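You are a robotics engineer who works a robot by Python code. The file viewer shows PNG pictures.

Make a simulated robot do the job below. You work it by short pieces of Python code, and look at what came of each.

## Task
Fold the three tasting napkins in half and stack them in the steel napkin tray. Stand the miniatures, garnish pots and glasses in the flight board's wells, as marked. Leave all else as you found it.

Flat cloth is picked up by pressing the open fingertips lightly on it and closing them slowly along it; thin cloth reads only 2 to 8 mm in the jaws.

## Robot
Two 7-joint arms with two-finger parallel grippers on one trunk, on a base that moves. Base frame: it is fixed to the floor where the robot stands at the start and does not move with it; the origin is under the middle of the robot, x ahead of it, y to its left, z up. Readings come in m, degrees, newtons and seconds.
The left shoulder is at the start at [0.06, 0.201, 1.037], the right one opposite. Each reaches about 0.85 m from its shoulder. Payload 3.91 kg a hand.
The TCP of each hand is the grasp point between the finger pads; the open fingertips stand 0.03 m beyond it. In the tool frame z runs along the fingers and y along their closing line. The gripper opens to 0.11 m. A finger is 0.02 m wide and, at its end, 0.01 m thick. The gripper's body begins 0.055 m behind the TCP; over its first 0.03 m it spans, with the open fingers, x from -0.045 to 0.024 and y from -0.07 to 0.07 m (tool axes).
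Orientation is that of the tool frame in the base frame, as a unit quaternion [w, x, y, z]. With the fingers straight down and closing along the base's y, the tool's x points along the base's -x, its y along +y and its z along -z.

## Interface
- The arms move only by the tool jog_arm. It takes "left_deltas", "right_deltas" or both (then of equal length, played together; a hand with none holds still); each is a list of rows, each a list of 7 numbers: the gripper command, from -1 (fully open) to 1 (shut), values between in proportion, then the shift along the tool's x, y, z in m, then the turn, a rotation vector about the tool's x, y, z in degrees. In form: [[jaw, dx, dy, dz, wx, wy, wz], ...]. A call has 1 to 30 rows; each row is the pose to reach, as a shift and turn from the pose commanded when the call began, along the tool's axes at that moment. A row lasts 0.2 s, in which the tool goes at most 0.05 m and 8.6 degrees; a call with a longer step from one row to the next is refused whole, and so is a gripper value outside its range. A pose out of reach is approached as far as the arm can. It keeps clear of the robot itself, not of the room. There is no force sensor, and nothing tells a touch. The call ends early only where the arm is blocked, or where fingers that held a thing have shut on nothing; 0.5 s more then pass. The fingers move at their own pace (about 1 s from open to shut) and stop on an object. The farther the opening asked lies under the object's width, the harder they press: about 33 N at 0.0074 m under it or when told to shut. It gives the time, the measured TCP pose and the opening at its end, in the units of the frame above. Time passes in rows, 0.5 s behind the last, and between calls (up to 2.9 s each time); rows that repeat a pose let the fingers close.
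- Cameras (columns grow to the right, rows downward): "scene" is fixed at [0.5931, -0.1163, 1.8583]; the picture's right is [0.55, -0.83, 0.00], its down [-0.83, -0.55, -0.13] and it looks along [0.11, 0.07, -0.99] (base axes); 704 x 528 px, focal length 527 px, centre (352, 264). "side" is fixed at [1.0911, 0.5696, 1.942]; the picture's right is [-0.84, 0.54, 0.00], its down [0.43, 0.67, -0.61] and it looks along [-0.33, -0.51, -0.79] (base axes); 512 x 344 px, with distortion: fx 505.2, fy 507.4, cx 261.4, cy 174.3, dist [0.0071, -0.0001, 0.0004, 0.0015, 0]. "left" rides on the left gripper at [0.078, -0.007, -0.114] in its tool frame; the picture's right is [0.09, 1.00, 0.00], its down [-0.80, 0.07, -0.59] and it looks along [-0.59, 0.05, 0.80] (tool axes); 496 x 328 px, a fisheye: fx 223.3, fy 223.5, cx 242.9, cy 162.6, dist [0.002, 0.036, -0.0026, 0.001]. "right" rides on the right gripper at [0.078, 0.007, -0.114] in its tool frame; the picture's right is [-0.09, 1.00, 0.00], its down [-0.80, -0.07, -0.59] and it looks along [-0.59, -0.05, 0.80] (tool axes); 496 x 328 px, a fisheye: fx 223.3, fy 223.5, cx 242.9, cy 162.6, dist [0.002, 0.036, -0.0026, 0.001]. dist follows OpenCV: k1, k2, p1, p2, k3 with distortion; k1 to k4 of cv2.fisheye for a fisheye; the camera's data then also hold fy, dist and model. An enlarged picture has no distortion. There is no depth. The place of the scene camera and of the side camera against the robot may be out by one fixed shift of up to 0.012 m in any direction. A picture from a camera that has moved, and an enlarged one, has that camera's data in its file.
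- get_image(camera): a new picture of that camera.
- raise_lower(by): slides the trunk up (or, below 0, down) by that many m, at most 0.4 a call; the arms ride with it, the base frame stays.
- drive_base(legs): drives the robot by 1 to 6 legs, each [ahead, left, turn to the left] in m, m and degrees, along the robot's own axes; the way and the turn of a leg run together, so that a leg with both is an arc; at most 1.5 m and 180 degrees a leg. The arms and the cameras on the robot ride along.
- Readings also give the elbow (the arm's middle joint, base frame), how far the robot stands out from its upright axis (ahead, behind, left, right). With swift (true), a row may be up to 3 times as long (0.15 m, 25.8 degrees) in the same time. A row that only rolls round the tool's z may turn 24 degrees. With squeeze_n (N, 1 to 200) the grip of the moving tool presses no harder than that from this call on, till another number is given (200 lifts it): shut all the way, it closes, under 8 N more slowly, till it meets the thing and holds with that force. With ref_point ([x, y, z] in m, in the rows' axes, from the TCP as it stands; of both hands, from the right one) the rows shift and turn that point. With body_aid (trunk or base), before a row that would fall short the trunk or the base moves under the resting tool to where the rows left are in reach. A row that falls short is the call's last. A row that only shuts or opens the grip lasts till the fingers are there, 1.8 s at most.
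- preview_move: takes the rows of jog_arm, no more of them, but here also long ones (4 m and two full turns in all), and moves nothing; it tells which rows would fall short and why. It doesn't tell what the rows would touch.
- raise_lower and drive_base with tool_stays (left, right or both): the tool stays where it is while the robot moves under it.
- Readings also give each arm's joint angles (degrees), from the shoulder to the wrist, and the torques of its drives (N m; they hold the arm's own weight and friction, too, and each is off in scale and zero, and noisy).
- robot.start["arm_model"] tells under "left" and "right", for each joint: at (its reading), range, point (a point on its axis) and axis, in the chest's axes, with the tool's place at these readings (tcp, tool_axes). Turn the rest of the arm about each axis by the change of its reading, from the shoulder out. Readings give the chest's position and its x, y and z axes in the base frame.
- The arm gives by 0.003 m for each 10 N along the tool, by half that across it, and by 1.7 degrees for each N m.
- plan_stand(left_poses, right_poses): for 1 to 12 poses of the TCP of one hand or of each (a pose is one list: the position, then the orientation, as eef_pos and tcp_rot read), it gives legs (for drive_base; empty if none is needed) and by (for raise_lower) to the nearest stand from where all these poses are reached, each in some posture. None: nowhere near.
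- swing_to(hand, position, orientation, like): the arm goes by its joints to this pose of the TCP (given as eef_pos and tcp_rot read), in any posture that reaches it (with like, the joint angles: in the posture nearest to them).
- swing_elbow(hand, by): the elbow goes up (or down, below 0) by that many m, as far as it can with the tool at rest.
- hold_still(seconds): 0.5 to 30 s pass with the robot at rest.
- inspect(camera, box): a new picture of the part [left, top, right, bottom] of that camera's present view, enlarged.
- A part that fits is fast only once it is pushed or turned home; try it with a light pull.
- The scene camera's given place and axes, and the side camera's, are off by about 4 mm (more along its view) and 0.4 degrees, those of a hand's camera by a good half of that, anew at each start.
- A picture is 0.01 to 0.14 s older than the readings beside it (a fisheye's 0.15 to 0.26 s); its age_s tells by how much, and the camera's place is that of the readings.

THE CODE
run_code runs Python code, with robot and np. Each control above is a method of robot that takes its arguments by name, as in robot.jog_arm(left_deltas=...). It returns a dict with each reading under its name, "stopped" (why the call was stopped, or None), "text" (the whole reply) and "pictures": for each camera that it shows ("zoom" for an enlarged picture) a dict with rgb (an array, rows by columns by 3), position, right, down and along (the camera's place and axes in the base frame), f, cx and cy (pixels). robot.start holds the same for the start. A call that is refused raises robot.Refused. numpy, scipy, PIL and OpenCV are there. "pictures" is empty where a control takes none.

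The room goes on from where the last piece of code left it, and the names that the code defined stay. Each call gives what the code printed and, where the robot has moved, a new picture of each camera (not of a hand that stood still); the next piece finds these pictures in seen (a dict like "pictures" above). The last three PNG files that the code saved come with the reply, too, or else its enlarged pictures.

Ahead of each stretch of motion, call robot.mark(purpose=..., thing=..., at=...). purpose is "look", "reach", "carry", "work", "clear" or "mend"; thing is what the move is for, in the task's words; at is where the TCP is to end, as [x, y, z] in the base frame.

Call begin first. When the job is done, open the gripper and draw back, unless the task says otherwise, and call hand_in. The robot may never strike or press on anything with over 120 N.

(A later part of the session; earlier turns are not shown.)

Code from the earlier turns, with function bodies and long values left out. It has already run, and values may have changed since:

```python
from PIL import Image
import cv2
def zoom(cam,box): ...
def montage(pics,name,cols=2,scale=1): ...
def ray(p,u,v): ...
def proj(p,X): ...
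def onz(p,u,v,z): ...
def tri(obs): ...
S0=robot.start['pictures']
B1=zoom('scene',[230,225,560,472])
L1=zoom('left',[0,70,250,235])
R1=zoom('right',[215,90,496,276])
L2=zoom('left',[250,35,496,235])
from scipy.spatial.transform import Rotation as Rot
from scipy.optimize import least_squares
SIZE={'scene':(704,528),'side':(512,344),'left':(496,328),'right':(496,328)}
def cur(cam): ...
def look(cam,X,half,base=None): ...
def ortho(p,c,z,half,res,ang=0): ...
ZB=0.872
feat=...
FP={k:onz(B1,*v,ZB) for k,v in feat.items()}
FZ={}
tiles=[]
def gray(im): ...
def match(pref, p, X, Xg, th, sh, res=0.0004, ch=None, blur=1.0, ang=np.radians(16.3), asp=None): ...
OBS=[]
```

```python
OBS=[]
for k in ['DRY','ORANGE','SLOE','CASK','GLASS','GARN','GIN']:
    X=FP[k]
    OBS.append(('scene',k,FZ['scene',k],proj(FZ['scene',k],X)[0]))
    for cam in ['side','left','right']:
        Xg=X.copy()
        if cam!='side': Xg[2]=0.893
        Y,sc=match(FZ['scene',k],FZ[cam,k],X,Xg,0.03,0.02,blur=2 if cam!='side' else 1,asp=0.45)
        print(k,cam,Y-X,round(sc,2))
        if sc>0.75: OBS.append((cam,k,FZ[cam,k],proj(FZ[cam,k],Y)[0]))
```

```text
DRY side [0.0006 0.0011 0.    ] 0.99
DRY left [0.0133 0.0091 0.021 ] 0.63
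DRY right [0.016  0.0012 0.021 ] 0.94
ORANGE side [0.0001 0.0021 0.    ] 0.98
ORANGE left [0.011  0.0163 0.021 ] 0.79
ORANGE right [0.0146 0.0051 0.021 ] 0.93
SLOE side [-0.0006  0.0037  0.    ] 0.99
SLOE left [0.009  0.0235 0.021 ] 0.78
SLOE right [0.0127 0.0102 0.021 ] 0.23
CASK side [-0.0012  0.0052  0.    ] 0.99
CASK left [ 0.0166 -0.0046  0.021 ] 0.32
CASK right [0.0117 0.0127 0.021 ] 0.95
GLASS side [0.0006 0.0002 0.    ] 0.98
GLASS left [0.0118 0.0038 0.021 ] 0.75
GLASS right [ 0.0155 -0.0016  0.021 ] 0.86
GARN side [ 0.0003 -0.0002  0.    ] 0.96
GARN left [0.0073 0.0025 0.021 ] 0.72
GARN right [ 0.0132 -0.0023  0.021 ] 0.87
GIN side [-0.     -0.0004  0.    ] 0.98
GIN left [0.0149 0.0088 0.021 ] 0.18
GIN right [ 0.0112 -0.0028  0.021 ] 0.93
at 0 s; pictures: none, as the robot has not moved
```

```python
OBS=[]
for k in ['DRY','ORANGE','SLOE','CASK','GLASS','GARN','GIN']:
    X=FP[k]
    OBS.append(('scene',k,FZ['scene',k],proj(FZ['scene',k],X)[0]))
    for cam in ['side','left','right']:
        Xg=X.copy()
        if cam!='side': Xg+=[0.016,0,0.006]
        Y,sc=match(FZ['scene',k],FZ[cam,k],X,Xg,0.03,0.02,blur=2 if cam!='side' else 1,asp=0.45)
        print(k,cam,Y-X,round(sc,2))
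        if sc>0.8: OBS.append((cam,k,FZ[cam,k],proj(FZ[cam,k],Y)[0]))
CAMS=['scene','side','left','right']
def corr(p,cam,C):
    t,w=C[cam]
    M=np.array([p['right'],p['down'],p['along']]).T
    U,_,Vt=np.linalg.svd(M);M=U@Vt
    q=dict(p)
    pos=np.array(p['position'])+M@t
    if cam in('scene','side'): pos=pos+C['shift']
    M2=M@Rot.from_rotvec(w).as_matrix()
    q.update(position=pos,right=M2[:,0],down=M2[:,1],along=M2[:,2]);return q
def BA(OBS,P0,planes,extra=None,verbose=True):
    names=list(P0);pl=sorted(set(planes.values()))
    def unpack(x):
        C={c:(x[6*i:6*i+3],x[6*i+3:6*i+6]) for i,c in enumerate(CAMS)};C['shift']=x[24:27]
        Z={n:x[27+i] for i,n in enumerate(pl)}
        P={n:x[27+len(pl)+3*i:30+len(pl)+3*i] for i,n in enumerate(names)}
        return C,Z,P
    def res(x):
        C,Z,P=unpack(x);r=[]
        for c in CAMS:
            k=1 if c in('scene','side') else .55
            r+=list(C[c][0]/(np.array([.0023,.0023,.004])*k))+list(C[c][1]/(np.radians(.27)*k))
        r+=list(C['shift']/.006)
        for n,pn in planes.items(): r.append((P[n][2]-Z[pn])/.0002)
        for o in OBS:
            cam,k,p,uv=o[:4];sg=o[4] if len(o)>4 else (0.0004 if cam in('scene','side') else 0.0008)
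            oo,d=ray(corr(p,cam,C),*uv);e=P[k]-oo;r+=list((e-d*(e@d))/sg)
        if extra: r+=extra(C,Z,P)
        return np.array(r)
    x0=np.concatenate([np.zeros(27),[np.mean([P0[n][2] for n in planes if planes[n]==q]) for q in pl]]+[P0[n] for n in names])
    s=least_squares(res,x0,x_scale=1e-3,loss='soft_l1',f_scale=2)
    C,Z,P=unpack(s.x)
    cov=np.linalg.inv(s.jac.T@s.jac);_,Zs,Ps=unpack(np.sqrt(np.diag(cov)))
    if verbose:
        print('cost',s.cost,'n',len(s.fun))
        for c in CAMS: print(c,C[c][0]*1e3,np.degrees(C[c][1]))
        print('shift',C['shift']*1e3,Z,Zs)
        for n in names: print(n,P[n],Ps[n])
    return C,Z,P
lab=['DRY','ORANGE','SLOE','CASK','GLASS','GARN','GIN']
C,Z,P=BA(OBS,{k:FP[k] for k in lab},{k:'board' for k in lab})
```

```text
DRY side [0.0006 0.0011 0.    ] 0.99
DRY left [0.0202 0.003  0.006 ] 0.74
DRY right [0.0244 0.0216 0.006 ] 0.98
ORANGE side [0.0001 0.0021 0.    ] 0.98
ORANGE left [0.0197 0.0044 0.006 ] 0.98
ORANGE right [0.0247 0.0195 0.006 ] 0.97
SLOE side [-0.0006  0.0037  0.    ] 0.99
SLOE left [0.019  0.0062 0.006 ] 0.97
SLOE right [0.0251 0.0168 0.006 ] 0.24
CASK side [-0.0012  0.0052  0.    ] 0.99
CASK left [0.018 0.008 0.006] 0.98
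CASK right [0.0254 0.0142 0.006 ] 0.97
GLASS side [0.0006 0.0002 0.    ] 0.98
GLASS left [0.0204 0.0022 0.006 ] 0.96
GLASS right [0.0254 0.0236 0.006 ] 0.9
GARN side [ 0.0003 -0.0002  0.    ] 0.96
GARN left [0.02   0.0019 0.006 ] 0.94
GARN right [0.0274 0.0238 0.006 ] 0.95
GIN side [-0.     -0.0004  0.    ] 0.98
GIN left [0.0296 0.0248 0.006 ] 0.19
GIN right [0.0297 0.0244 0.006 ] 0.97
cost 8.393803691613451 n 109
scene [ 0.2076 -1.1567  4.218 ] [0.4676 0.008  0.1561]
side [-0.0476 -0.8096 -0.044 ] [ 0.1755 -0.1729 -0.048 ]
left [ 0.3921  1.2261 -4.0181] [-0.0788 -0.0746 -0.0762]
right [-0.4609 -1.2989  2.5139] [ 0.0836 -0.052  -0.0909]
shift [ 6.8484 -0.12   -4.193 ] {'board': np.float64(0.8861861538501379)} {'board': np.float64(0.002300810059560948)}
DRY [ 0.488  -0.0753  0.8862] [0.0018 0.0012 0.0023]
ORANGE [ 0.5181 -0.1802  0.8862] [0.0018 0.0012 0.0023]
SLOE [ 0.5483 -0.2847  0.8862] [0.0019 0.0013 0.0023]
CASK [ 0.5785 -0.3921  0.8862] [0.002  0.0014 0.0023]
GLASS [ 0.5172 -0.0005  0.8862] [0.0019 0.0013 0.0023]
GARN [0.5863 0.0196 0.8862] [0.002  0.0014 0.0023]
GIN [0.6551 0.0396 0.8862] [0.0021 0.0014 0.0023]
at 0 s; pictures: none, as the robot has not moved
```

```python
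a=P['CASK']-P['DRY'];TH=np.arctan2(a[0],-a[1]);print(np.degrees(TH))
U=np.array([np.cos(TH),np.sin(TH),0]);V=np.array([-np.sin(TH),np.cos(TH),0]);K=np.array([0,0,1.])
def W(u,v,z=0): return U*u+V*v+K*z
def T(X): X=np.asarray(X);return np.array([X@U,X@V,X[...,2]]).T
def cc(p,cam=None): return corr(p,cam or p['cam'],C)
def topview(p,u0,u1,v0,v1,z,res,grid=0.05,pts=None):
    us=np.arange(u1-res/2,u0,-res);vs=np.arange(v1-res/2,v0,-res)
    VV,UU=np.meshgrid(vs,us)
    Pw=UU[...,None]*U+VV[...,None]*V+K*z
    uv=(proj(p,Pw.reshape(-1,3))-.5).reshape(*UU.shape,2).astype(np.float32)
    im=cv2.remap(p['rgb'],uv[...,0],uv[...,1],cv2.INTER_CUBIC).copy()
    if grid:
        ov=im.copy()
        for u in np.arange(np.ceil(u0/grid)*grid,u1,grid):
            r=int((u1-u)/res);cv2.line(ov,(0,r),(im.shape[1],r),(0,255,255),1);cv2.putText(im,'%.2f'%u,(0,r-2),0,.4,(255,255,255),1);cv2.putText(ov,'%.2f'%u,(0,r-2),0,.4,(255,255,255),1)
        for v in np.arange(np.ceil(v0/grid)*grid,v1,grid):
            c=int((v1-v)/res);cv2.line(ov,(c,0),(c,im.shape[0]),(0,255,255),1);cv2.putText(im,'%.2f'%v,(c+2,10),0,.4,(255,255,255),1);cv2.putText(ov,'%.2f'%v,(c+2,10),0,.4,(255,255,255),1)
        im=cv2.addWeighted(im,.7,ov,.3,0)
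    for q in pts or []:
        cv2.drawMarker(im,(int((v1-q[1])/res),int((u1-q[0])/res)),(255,0,0),cv2.MARKER_CROSS,9,1)
    return im
def save(im,n): Image.fromarray(im).save(n)
save(topview(cc(S0['scene'],'scene'),0.3,1.05,-0.75,0.65,0.866,0.001),'a.png')
save(topview(cc(S0['left'],'left'),0.1,1.05,-0.75,0.65,0.866,0.001),'b.png')
tl=[]
for cam,h in [('side','left'),('side','right'),('scene','left'),('scene','right')]:
    X=np.array(robot.start[h+'_eef_pos'])
    z=look(cam,X,45 if cam=='side' else 58,S0[cam]);FZ[cam,'tip'+h]=z
    im=z['rgb'].copy()
    for sy in(-1,1):
        for dy in (0.055,0.065):
            for dx in(-.01,.01):
                q=proj(cc(z),X+[dx,sy*dy,-0.03])[0];cv2.circle(im,(int(q[0]),int(q[1])),2,(0,255,0),-1)
    tl.append(im)
montage(tl,'c.png',2)
```

```text
15.941126956019714
at 0 s; pictures: a.png, b.png, c.png
```

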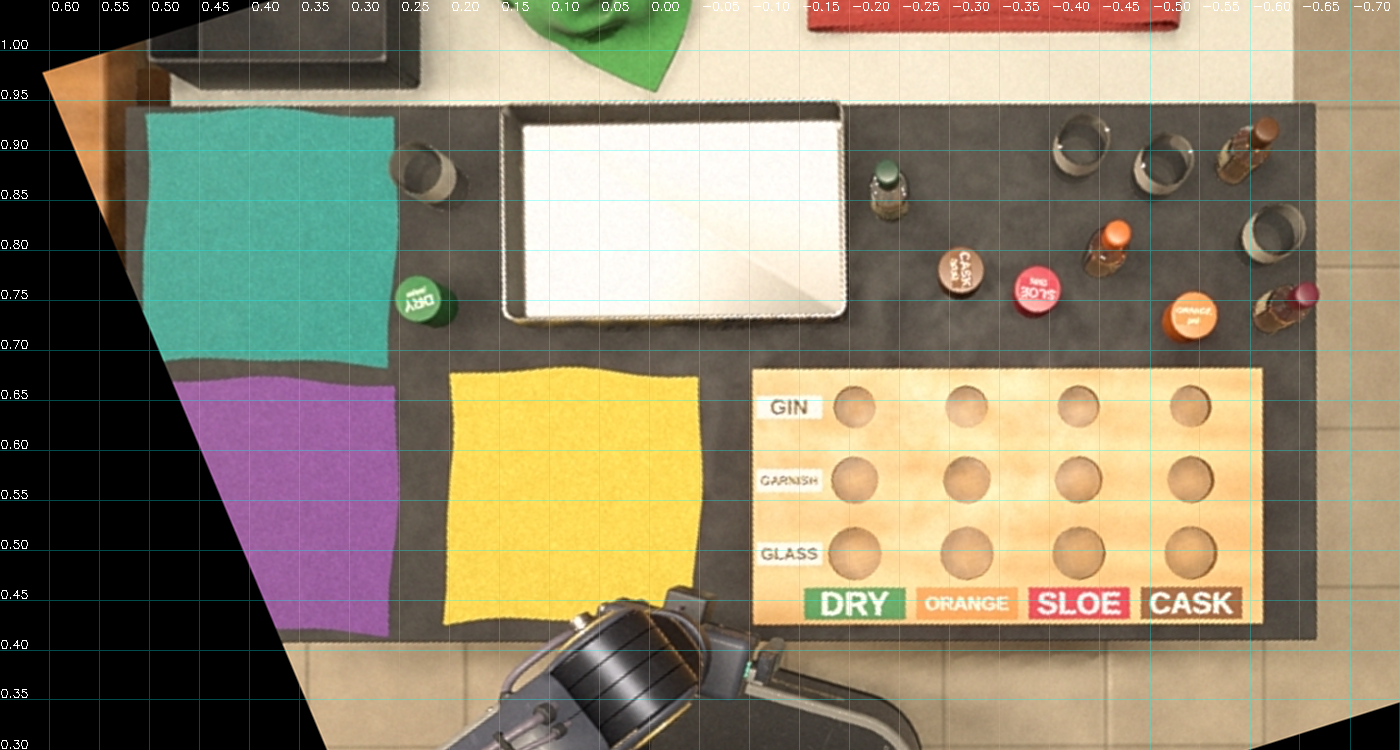

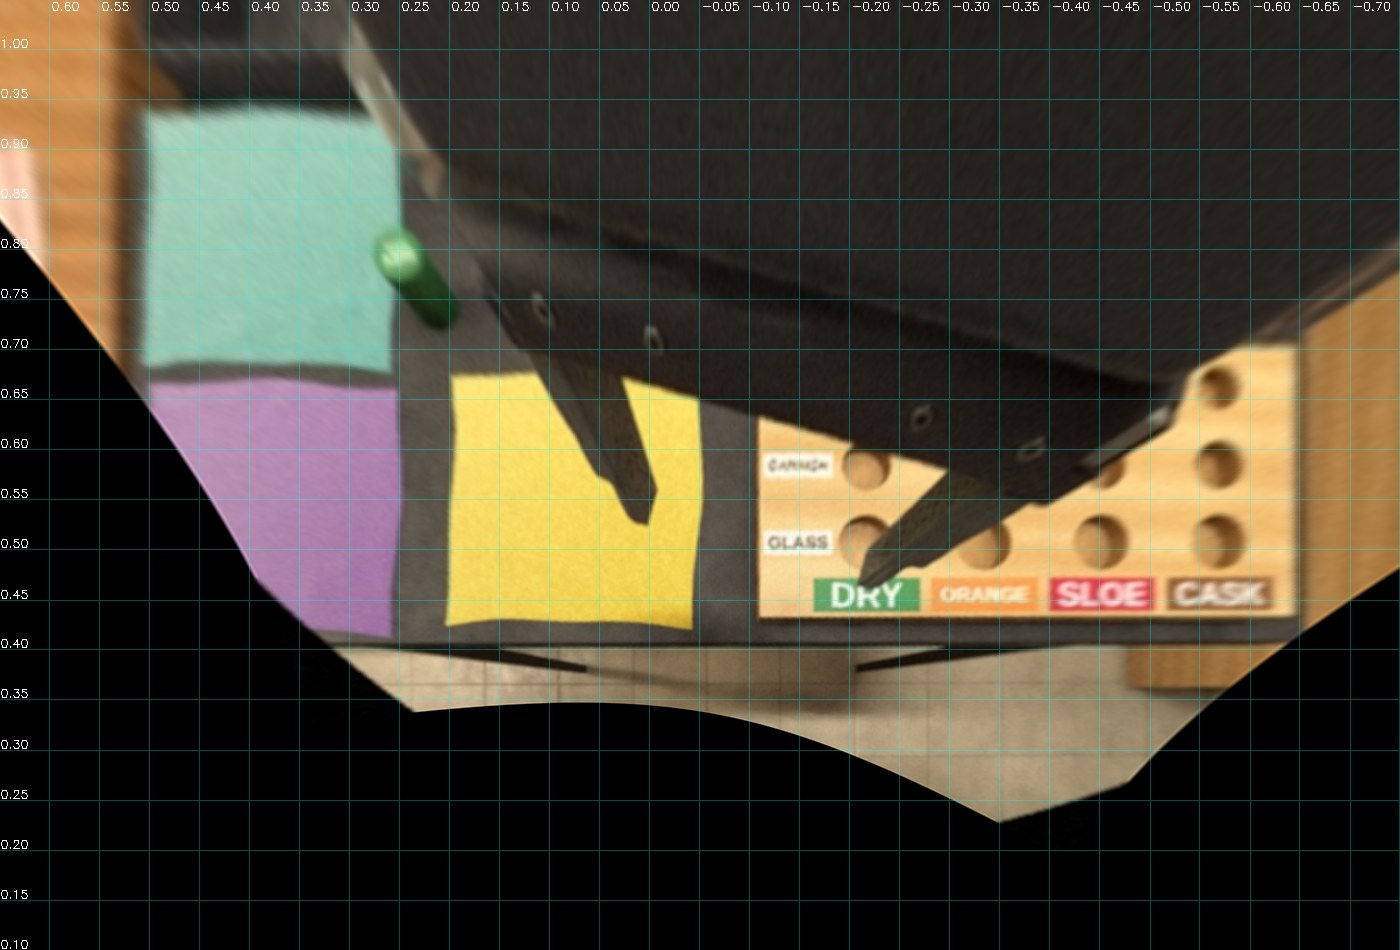

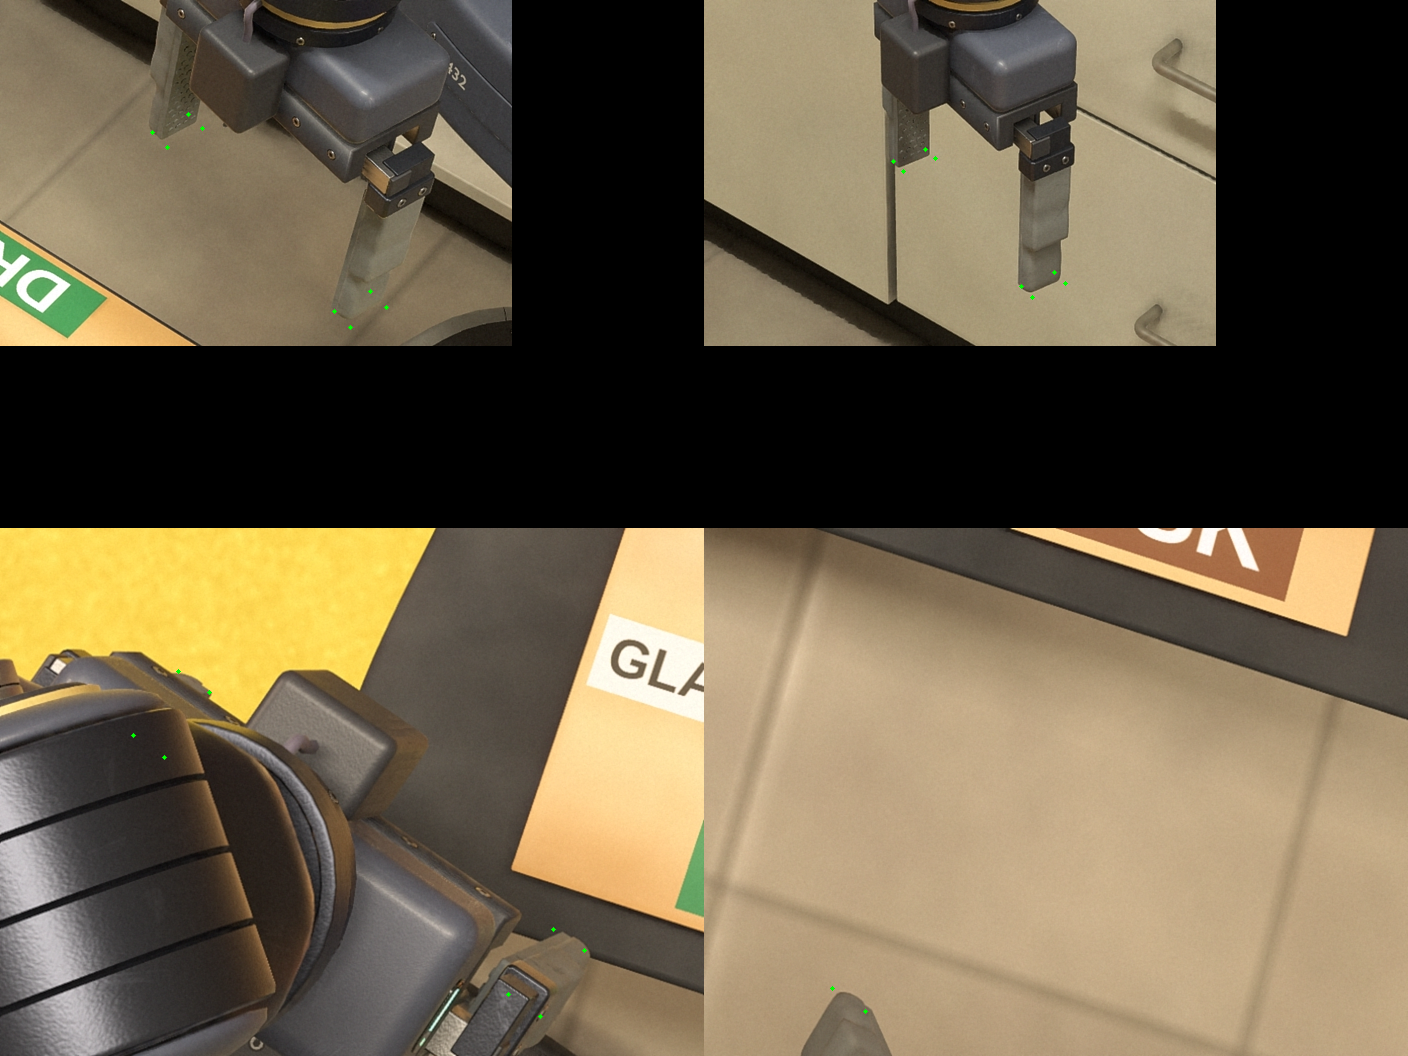

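```python
ZT=0.868
cor={'yNL':(.425,.204),'yFL':(.677,.2),'yFR':(.673,-.049),'yNR':(.423,-.043),'pNR':(.413,.26),'pFR':(.663,.254),'tNR':(.682,.261),'tFL':(.937,.504)}
tiles=[];OBS2=[];P2={}
for k,(u,v) in cor.items():
    X=W(u,v,ZT);P2[k]=X
    zs={}
    for cam in ['scene','side','left','right']:
        q=proj(cc(S0[cam],cam),X)[0];Wd,Hd=SIZE[cam]
        if 3<q[0]<Wd-3 and 3<q[1]<Hd-3:
            zs[cam]=FZ[cam,k]=look(cam,X,{'scene':58,'side':43,'left':42,'right':42}[cam],S0[cam])
            tiles.append(ortho(cc(zs[cam]),X,ZT,0.03,0.0004,TH))
        else: tiles.append(np.zeros((150,150,3),np.uint8))
        cv2.drawMarker(tiles[-1],(75,75),(255,0,0),0,9,1)
tiles=[tiles[4*i+j] for j in range(4) for i in range(len(cor))]
montage(tiles,'a.png',len(cor))
```

```text
at 0 s; pictures: a.png
```

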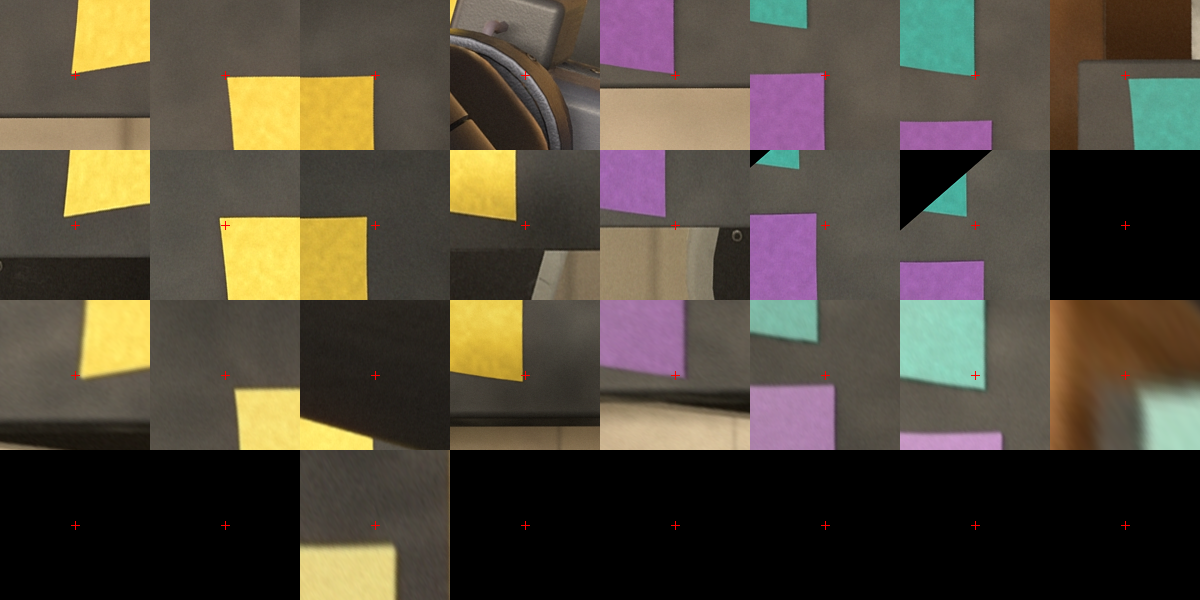

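```python
picks={'scene':{'yNL':(72,73),'yFL':(227.5,77),'yFR':(373.5,76),'pNR':(674,73.5),'pFR':(824,73),'tNR':(974,76)},
'side':{'yNL':(64,216.5),'yFL':(220,217.5),'yFR':(367,217),'yNR':(516,220),'pNR':(665,216.5),'pFR':(816,213.5),'tNR':(966,216.5)},
'left':{'yNL':(81,378),'yFL':(235.5,389),'yNR':(522.5,381),'pNR':(685,378),'pFR':(834,385),'tNR':(985,389.5)},
'right':{'yFR':(395,544.5)}}
OBS2=[]
for cam,dd in picks.items():
    for k,(c,r) in dd.items():
        X=P2[k]-U*((r%150)-75)*0.0004-V*((c%150)-75)*0.0004
        OBS2.append((cam,k,FZ[cam,k],proj(cc(FZ[cam,k]),X)[0],0.0005 if cam in('scene','side') else 0.001))
P0={k:P[k] for k in lab};P0.update({k:P2[k] for k in picks['side']})
planes={k:'board' for k in lab};planes.update({k:'cloth' for k in picks['side']})
C,Z,P=BA(OBS+OBS2,P0,planes)
for k in picks['side']: print(k,T(P[k]))
Lc=cc(L2,'left');Rc=cc(R1,'right');L1c=cc(L1,'left');sc=cc(S0['scene'],'scene');sd=cc(S0['side'],'side')
print('leg L foot',T(onz(Lc,537/2.5,633/2.5,0)),'leg R foot',T(onz(Rc,238/2.5,52/2.5,0)),T(onz(L1c,888/2.5,343/2.5,0)))
for z in(0.15,0.2,0.25,0.3,0.35):
    print(z,[onz(Lc,a/2.5,b/2.5,z)[:2] for a,b in[(170,540),(330,545),(70,400),(440,400)]],onz(sc,307,455,z)[:2],onz(sc,290,430,z)[:2],onz(sc,245,402,z)[:2])
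save(cv2.resize(zoom('scene',[60,330,340,528])['rgb'],None,fx=1.5,fy=1.5),'a.png')
save(cv2.resize(zoom('side',[330,0,512,260])['rgb'],None,fx=2,fy=2),'b.png')
```

```text
cost 9.692107468314717 n 176
scene [ 0.6855 -1.3399  3.5743] [0.4945 0.0197 0.2115]
side [ 0.518  -0.6262  0.5996] [ 0.1975 -0.2235  0.0096]
left [ 0.47    1.3566 -4.3415] [-0.0576 -0.067  -0.0385]
right [-0.5469 -1.3597  2.7015] [ 0.0945 -0.0293 -0.0906]
shift [ 6.0006 -0.0954 -5.041 ] {'board': np.float64(0.8861400753600442), 'cloth': np.float64(0.8626740961493339)} {'board': np.float64(0.0022555530467122417), 'cloth': np.float64(0.0024080531565148335)}
DRY [ 0.488  -0.0753  0.8862] [0.0018 0.0012 0.0023]
ORANGE [ 0.518  -0.1802  0.8862] [0.0018 0.0011 0.0023]
SLOE [ 0.5481 -0.2847  0.8861] [0.0019 0.0012 0.0023]
CASK [ 0.5781 -0.3921  0.8861] [0.002  0.0014 0.0023]
GLASS [ 0.5173 -0.0006  0.8861] [0.0018 0.0013 0.0023]
GARN [0.5863 0.0195 0.8861] [0.0019 0.0013 0.0023]
GIN [0.655  0.0394 0.8861] [0.002  0.0014 0.0023]
yNL [0.3519 0.3165 0.8627] [0.0019 0.0021 0.0024]
yFL [0.5961 0.3795 0.8627] [0.0021 0.0023 0.0024]
yFR [0.6606 0.1393 0.8627] [0.0021 0.0016 0.0024]
yNR [0.4166 0.0763 0.8627] [0.0018 0.0015 0.0024]
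pNR [0.325  0.3667 0.8627] [0.0019 0.0023 0.0024]
pFR [0.5688 0.4297 0.8627] [0.0021 0.0024 0.0024]
tNR [0.5841 0.4414 0.8627] [0.0021 0.0025 0.0024]
yNL [0.4253 0.2077 0.8627]
yFL [0.6774 0.2012 0.8627]
yFR [ 0.6735 -0.0475  0.8627]
yNR [ 0.4215 -0.041   0.8627]
pNR [0.4132 0.2633 0.8627]
pFR [0.665  0.257  0.8627]
tNR [0.6828 0.264  0.8627]
leg L foot [0.446  0.4804 0.    ] leg R foot [ 0.4353 -0.6301  0.    ] [ 0.4491 -0.6198  0.    ]
0.15 [array([ 0.2449, -0.1197]), array([0.2279, 0.1337]), array([ 0.1143, -0.2558]), array([0.0679, 0.26  ])] [ 0.2237 -0.1975] [ 0.2565 -0.1113] [0.2489 0.0547]
0.2 [array([ 0.2509, -0.1122]), array([0.2348, 0.1285]), array([ 0.1269, -0.2415]), array([0.0828, 0.2484])] [ 0.2348 -0.1951] [ 0.2667 -0.1114] [0.2593 0.0497]
0.25 [array([ 0.2569, -0.1048]), array([0.2416, 0.1233]), array([ 0.1394, -0.2272]), array([0.0976, 0.2369])] [ 0.2459 -0.1927] [ 0.2768 -0.1115] [0.2697 0.0446]
0.3 [array([ 0.2629, -0.0973]), array([0.2485, 0.1181]), array([ 0.1519, -0.2129]), array([0.1125, 0.2254])] [ 0.257  -0.1903] [ 0.2869 -0.1117] [0.28   0.0396]
0.35 [array([ 0.2689, -0.0898]), array([0.2553, 0.1129]), array([ 0.1645, -0.1986]), array([0.1273, 0.2139])] [ 0.2681 -0.1879] [ 0.2971 -0.1118] [0.2904 0.0346]
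at 0 s; pictures: a.png, b.png
```

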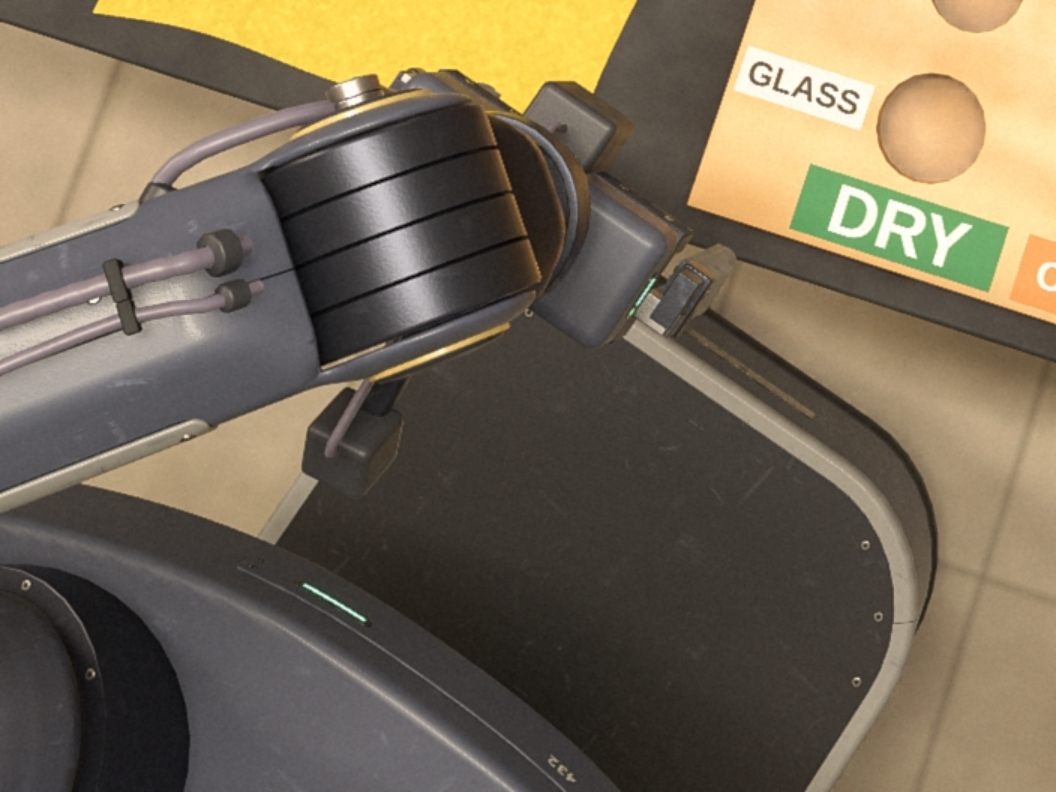

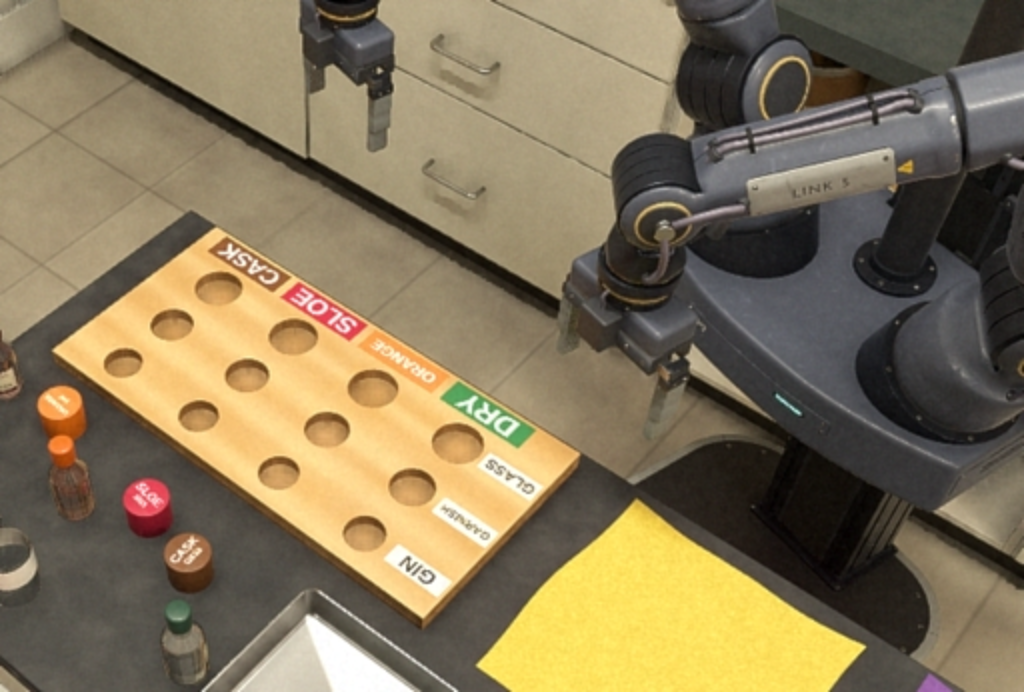

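```python
Zs=cc(zoom('scene',[60,330,340,528]),'scene');Zd=cc(zoom('side',[330,0,512,260]),'side')
print('LED',tri([(Zs,335/1.5,602/1.5),(Zd,788/2,403/2)]))
T1=cc(zoom('scene',[160,60,390,240]),'scene');T2=cc(zoom('side',[180,205,390,344]),'side')
save(cv2.resize(T1['rgb'],None,fx=2,fy=2,interpolation=cv2.INTER_CUBIC),'a.png')
save(cv2.resize(T2['rgb'],None,fx=2.5,fy=2.5,interpolation=cv2.INTER_CUBIC),'b.png')
for x,y,z in [(0.2,0,0.87)]: pass
print([onz(Zs,a/1.5,b/1.5,0.87) for a,b in [(70,487),(270,545),(400,615),(615,790)]])
print([onz(Zd,a/2,b/2,z) for a,b,z in [(940,470,.87),(930,505,.82),(790,432,.82)]])
```

```text
LED (array([0.1821, 0.056 , 0.8357]), [0.0005, 0.0005])
[array([0.1695, 0.1859, 0.87  ]), array([0.2006, 0.0908, 0.87  ]), array([0.2089, 0.0209, 0.87  ]), array([ 0.2012, -0.1086,  0.87  ])]
[array([0.1463, 0.2172, 0.87  ]), array([0.145, 0.226, 0.82 ]), array([0.1957, 0.0791, 0.82  ])]
at 0 s; pictures: a.png, b.png
```

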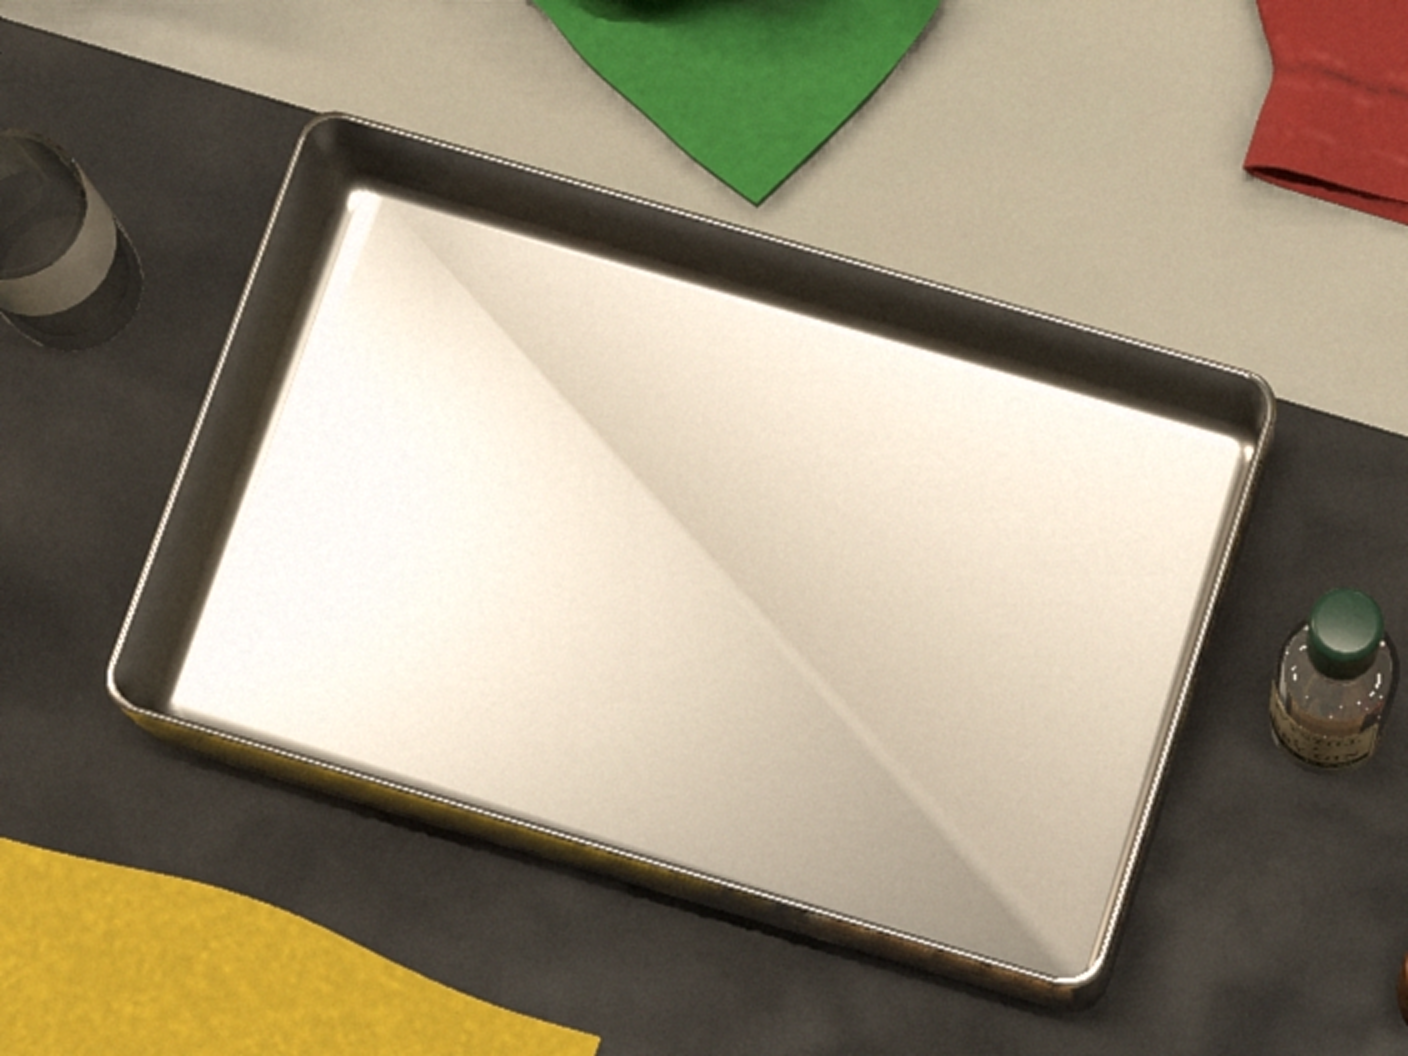

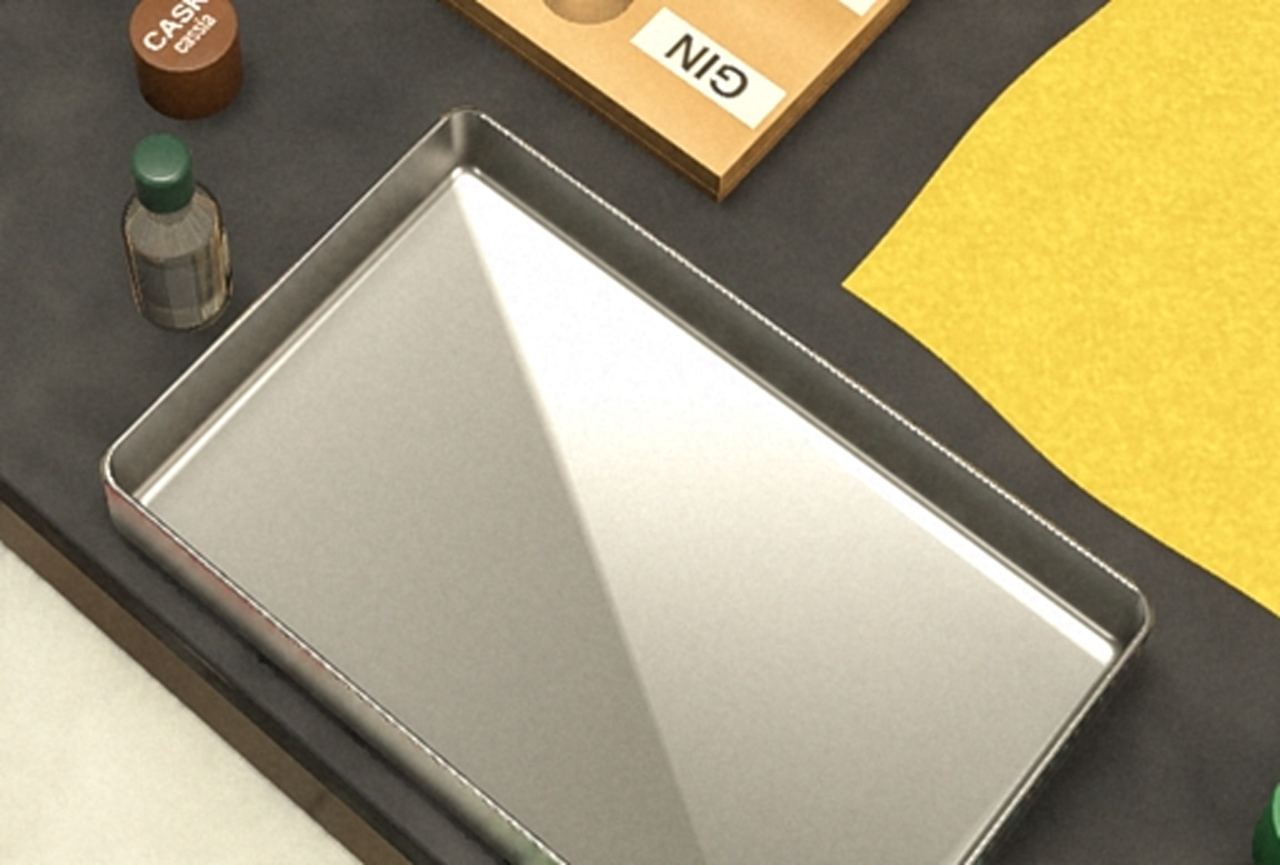

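```python
for n,a,b in [('NR',(1092,977),(461,110)),('FR',(1266,382),(104,468)),('NL',(115,700),(1148,612)),('floorFR',(1245,445),(140,500))]:
    X,e=tri([(T1,a[0]/2,a[1]/2),(T2,b[0]/2.5,b[1]/2.5)]);print(n,T(X),e)
print('FL',T(onz(T1,322/2,116/2,0.905)))
print('floor',[T(onz(T1,a/2,b/2,0.865)) for a,b in[(355,195),(1240,445),(172,705)]],T(onz(T2,460/2.5,175/2.5,.865)),T(onz(T2,1110/2.5,655/2.5,.865)))
# items (tops), from the earlier enlarged pictures
za=cc(zoom('scene',[350,140,620,340]),'scene');zb=cc(zoom('side',[70,100,250,270]),'side')
IT={}
for n,a,b in [('bDRY',(90,73),(351,263)),('bORA',(367,241),(261,137)),('bSLO',(599,399),(205,45)),('bCAS',(600,169),(130,126)),('pCAS',(147,223),(358,218)),('pSLO',(241,280),(326,177)),('pORA',(438,379),(261,105)),('g1',(356,108),(218,217)),('g2',(459,166),(187,173)),('g3',(583,302),(176,100))]:
    X,e=tri([(za,*a),(zb,*b)]);IT[n]=X;print(n,T(X),e)
zc_=cc(zoom('scene',[0,20,280,230]),'scene')
print('pDRY',T(onz(zc_,338,343,IT['pCAS'][2])),'g4',T(onz(zc_,393,188,IT['g1'][2])))
AM=robot.start['arm_model']
def fk(h,q):
    m=AM[h];R=np.eye(3);t=np.zeros(3);pts=[]
    for i in range(7):
        a=np.array(m['axis'][i]);a/=np.linalg.norm(a);p=np.array(m['point'][i])
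        pts.append(R@p+t)
        Ri=Rot.from_rotvec(a*np.radians(q[i]-m['at'][i])).as_matrix()
        t=R@(p-Ri@p)+t;R=R@Ri
    return R@np.array(m['tcp'])+t,R@np.array(m['tool_axes']).T,pts
m=AM['left'];pp=np.array(m['point']);print(np.linalg.norm(pp[3]-pp[1]),np.linalg.norm(pp[5]-pp[3]),np.linalg.norm(m['tcp']-pp[5]))
```

```text
NR [ 0.7314 -0.1965  0.9054] [0.0007, 0.0007]
FR [ 0.9322 -0.1912  0.9083] [0.0005, 0.0005]
NL [0.7255 0.1251 0.9012] [0.0006, 0.0006]
floorFR [ 0.9233 -0.1874  0.873 ] [0.0011, 0.0011]
FL [0.9284 0.1274 0.905 ]
floor [array([0.9213, 0.1244, 0.865 ]), array([ 0.9267, -0.1859,  0.865 ]), array([0.7359, 0.1225, 0.865 ])] [ 0.7356 -0.193   0.865 ] [0.7318 0.1193 0.865 ]
bDRY [ 0.8452 -0.2416  0.9607] [0.0002, 0.0002]
bORA [ 0.7906 -0.4494  0.9602] [0.0, 0.0]
bSLO [ 0.735  -0.6207  0.9586] [0.0007, 0.0007]
bCAS [ 0.884  -0.5839  0.9596] [0.0004, 0.0004]
pCAS [ 0.7726 -0.3096  0.9015] [0.0002, 0.0002]
pSLO [ 0.7539 -0.3843  0.8989] [0.0001, 0.0001]
pORA [ 0.7279 -0.5341  0.8983] [0.0004, 0.0004]
g1 [ 0.8895 -0.4242  0.9228] [0.0001, 0.0001]
g2 [ 0.8714 -0.5036  0.9214] [0.0002, 0.0002]
g3 [ 0.8045 -0.6089  0.9192] [0.0011, 0.0011]
pDRY [0.7441 0.2124 0.9015] g4 [0.8634 0.2049 0.9228]
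0.3379314427513368 0.31200080128102237 0.20500039024353098
at 0 s; pictures: 096_zoom.png, 097_zoom.png, 098_zoom.png
```

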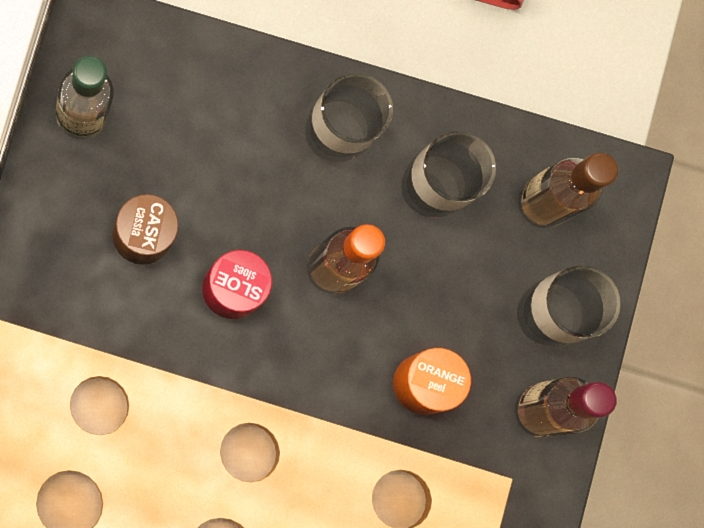

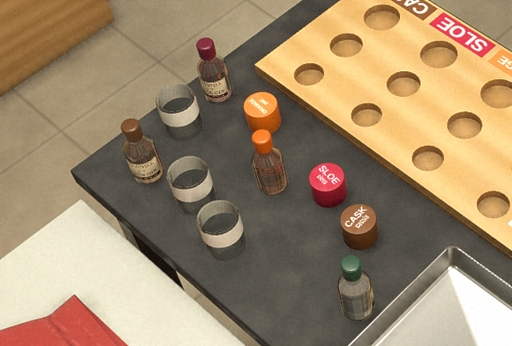

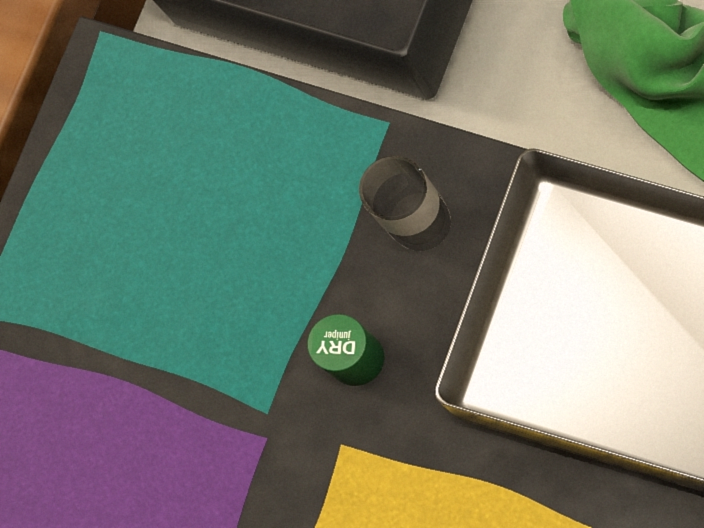

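```python
from scipy.interpolate import PchipInterpolator
R0=np.diag([-1.,1,-1])
def Rp(yaw,pitch,spin):
    return (Rot.from_euler('z',TH+np.radians(yaw))*Rot.from_euler('y',-np.radians(pitch))*Rot.from_euler('z',np.radians(spin))).as_matrix()@R0
def q2R(q): return Rot.from_quat([q[1],q[2],q[3],q[0]]).as_matrix()
def R2q(R):
    q=Rot.from_matrix(R).as_quat();return [q[3],q[0],q[1],q[2]]
LAST=robot.start
def meas(h,r=None):
    r=r or LAST;return np.array(r[h+'_eef_pos']),q2R(r[h+'_tcp_rot'])
def base(r=None):
    b=(r or LAST)['robot x, y, heading'];return T(np.array([b[0],b[1],0]))[:2],b[2]-np.degrees(TH)
def leg_to(u,v,hd=0):
    b=LAST['robot x, y, heading'];h0=np.radians(b[2]);d=W(u,v)[:2]-np.array(b[:2])
    d=np.array([[np.cos(h0),np.sin(h0)],[-np.sin(h0),np.cos(h0)]])@d
    t=TH+np.radians(hd)-h0
    if abs(t)>1e-4:
        M=np.array([[np.sin(t)/t,-(1-np.cos(t))/t],[(1-np.cos(t))/t,np.sin(t)/t]]);d=np.linalg.solve(M,d)
    return [float(d[0]),float(d[1]),float(np.degrees(t))]
yc=np.mean([T(P[k]) for k in('yNL','yFL','yFR','yNR')],0);print(yc)
robot.mark(purpose='reach',thing='yellow tasting napkin',at=list(W(yc[0],yc[1]+0.1,0.892)))
LAST=robot.raise_lower(by=0.09);print(LAST['text'])
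lg=leg_to(0.18,0.08);print(lg)
LAST=robot.drive_base(legs=[lg]);print(LAST['text']);print(base())
```

```text
[0.5494 0.0801 0.8627]
clock: 1.6
left_eef_pos: [0.4439, 0.0363, 1.1211]
left_tcp_rot: [-0.003, -0.002, 1.0, 0.001]
left_opening: 0.11
left_joint angles: [-34.3, 31.0, -5.7, 89.5, -15.3, 70.4, 35.8]
left_joint torques: [-4.08, -13.04, 1.43, -6.01, 0.03, 0.11, -0.1]
left_elbow: [0.204, 0.209, 1.432]
right_eef_pos: [0.4273, -0.4255, 1.116]
right_tcp_rot: [-0.001, -0.001, 1.0, 0.001]
right_opening: 0.11
right_joint angles: [0.6, 16.2, -26.4, 87.3, -11.6, 69.6, -22.4]
right_joint torques: [-4.32, -10.08, -0.39, -6.78, -0.25, 0.06, -0.06]
right_elbow: [0.155, -0.314, 1.431]
trunk travel left (down, up): [-0.571, 0.019]
robot x, y, heading: [0.0014, -0.0025, -0.0]
stands out: [0.5, 0.29, 0.3, 0.5]
chest position: [0.0021, -0.0011, 1.1264]
chest axes: [[1.0, 0.0, -0.0019], [0.0, 1.0, 0.0008], [0.0019, -0.0008, 1.0]]
[0.16666517877510326, 0.10720214490929651, 15.941126956019714]
clock: 3.6
left_eef_pos: [0.5674, 0.2856, 1.1214]
left_tcp_rot: [-0.003, -0.139, 0.99, 0.0]
left_opening: 0.11
left_joint angles: [-34.3, 31.1, -5.7, 89.3, -15.3, 70.5, 35.8]
left_joint torques: [-4.03, -13.25, 1.23, -5.46, 0.01, 0.02, 0.0]
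left_elbow: [0.289, 0.385, 1.432]
right_eef_pos: [0.6774, -0.1631, 1.1164]
right_tcp_rot: [-0.001, -0.138, 0.99, 0.001]
right_opening: 0.11
right_joint angles: [0.6, 16.2, -26.4, 87.2, -11.6, 69.6, -22.4]
right_joint torques: [-3.81, -10.38, -0.49, -6.31, -0.25, 0.0, -0.06]
right_elbow: [0.384, -0.13, 1.4311]
trunk travel left (down, up): [-0.571, 0.019]
robot x, y, heading: [0.1485, 0.126, 15.9]
stands out: [0.5, 0.29, 0.3, 0.5]
chest position: [0.1521, 0.1288, 1.1264]
chest axes: [[0.9619, 0.2736, -0.0022], [-0.2736, 0.9619, 0.0006], [0.0023, 0.0, 1.0]]
(array([0.1774, 0.0804]), np.float64(-0.04112695601971339))
at 4 s; pictures: scene, right, left, side
```

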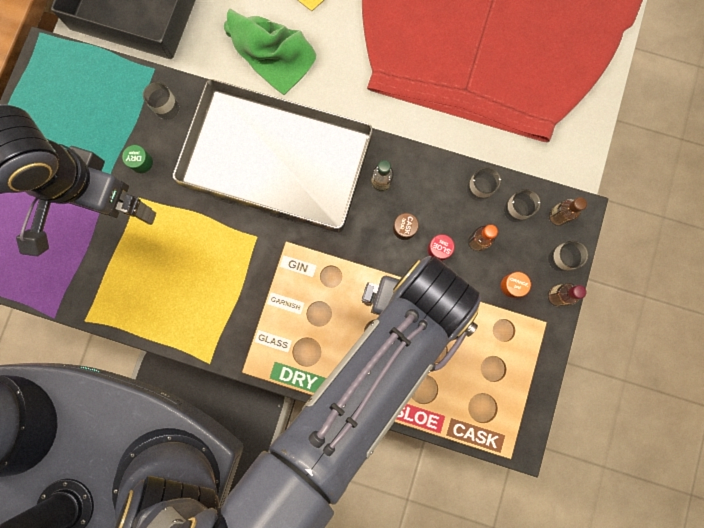

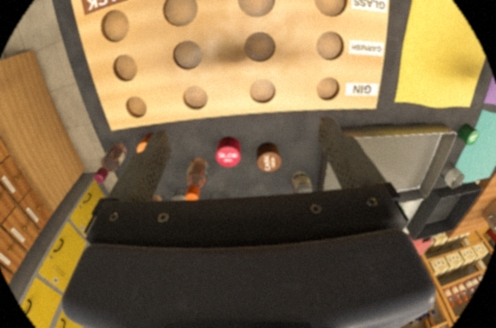

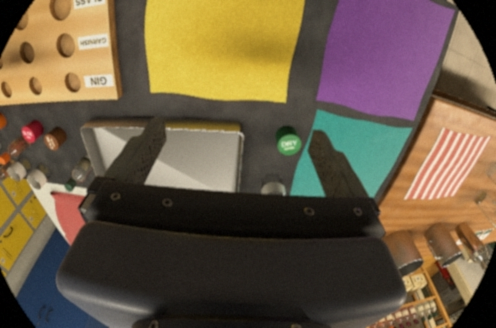

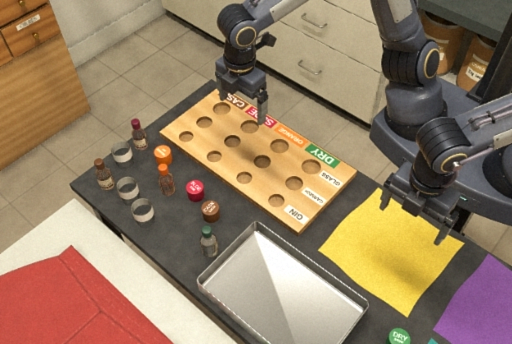

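```python
FZ['scene','yNR']=look('scene',P['yNR'],58)
X=P['yNR']
Y,s_=match(cc(FZ['side','yNR']),cc(FZ['scene','yNR']),X,X,0.012,0.008);print(Y-X,s_)
OBS3=[('scene','yNR',FZ['scene','yNR'],proj(cc(FZ['scene','yNR']),Y)[0],0.0005)]
def addobs(cam,keys,thr=0.88,verbose=True):
    b=cur(cam);out=[]
    for k in keys:
        X=P[k];q=proj(cc(b,cam),X)[0];Wd,Hd=SIZE[cam]
        if not(8<q[0]<Wd-8 and 8<q[1]<Hd-8): continue
        dist=np.linalg.norm(X-b['position'])
        z=look(cam,X,int(np.clip(223*0.045/dist,42,90)),b)
        ref=FZ['scene',k];
        # the reference point in the scene picture
        uv=[o[3] for o in ALLOBS() if o[0]=='scene' and o[1]==k][0]
        Xr=onz(cc(ref),*uv,X[2])
        if k in lab: Y,s_=match(cc(ref),cc(z),Xr,X,0.03,0.008,blur=2,asp=0.45)
        else: Y,s_=match(cc(ref),cc(z),Xr,X,0.009,0.006,blur=2)
        if verbose: print(cam,k,T(Y-X)*1e3,round(float(s_),2),round(dist,2))
        if s_>thr: out.append((cam,k,z,proj(cc(z),Y)[0],0.0004+0.001*dist))
    return out
ALLOBS=lambda:OBS+OBS2+OBS3
new=addobs('left',list(P))+addobs('right',list(P))
```

```text
[0.0004 0.0002 0.    ] 0.99381226
left GARN [4.5169 2.7351 0.    ] 0.93 0.43
left GIN [4.1705 2.7714 0.    ] 0.97 0.44
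left yFL [3.4548 1.6363 0.    ] 0.99 0.4
left yFR [3.8223 2.4849 0.    ] 0.99 0.42
left pFR [3.3985 1.2688 0.    ] 1.0 0.42
left tNR [3.3368 1.2332 0.    ] 0.99 0.42
right GARN [3.5459 1.1645 0.    ] 0.96 0.4
right GIN [3.5212 1.1708 0.    ] 0.98 0.41
right yFL [ 3.7168 -0.4046  0.    ] 0.97 0.67
right yFR [3.3608 0.5938 0.    ] 0.98 0.49
right pFR [ 3.6161 -1.9458  0.    ] 0.95 0.71
right tNR [ 2.7798 -2.3648  0.    ] 0.89 0.72
at 4 s; pictures: 115_zoom.png, 116_zoom.png, 117_zoom.png
```

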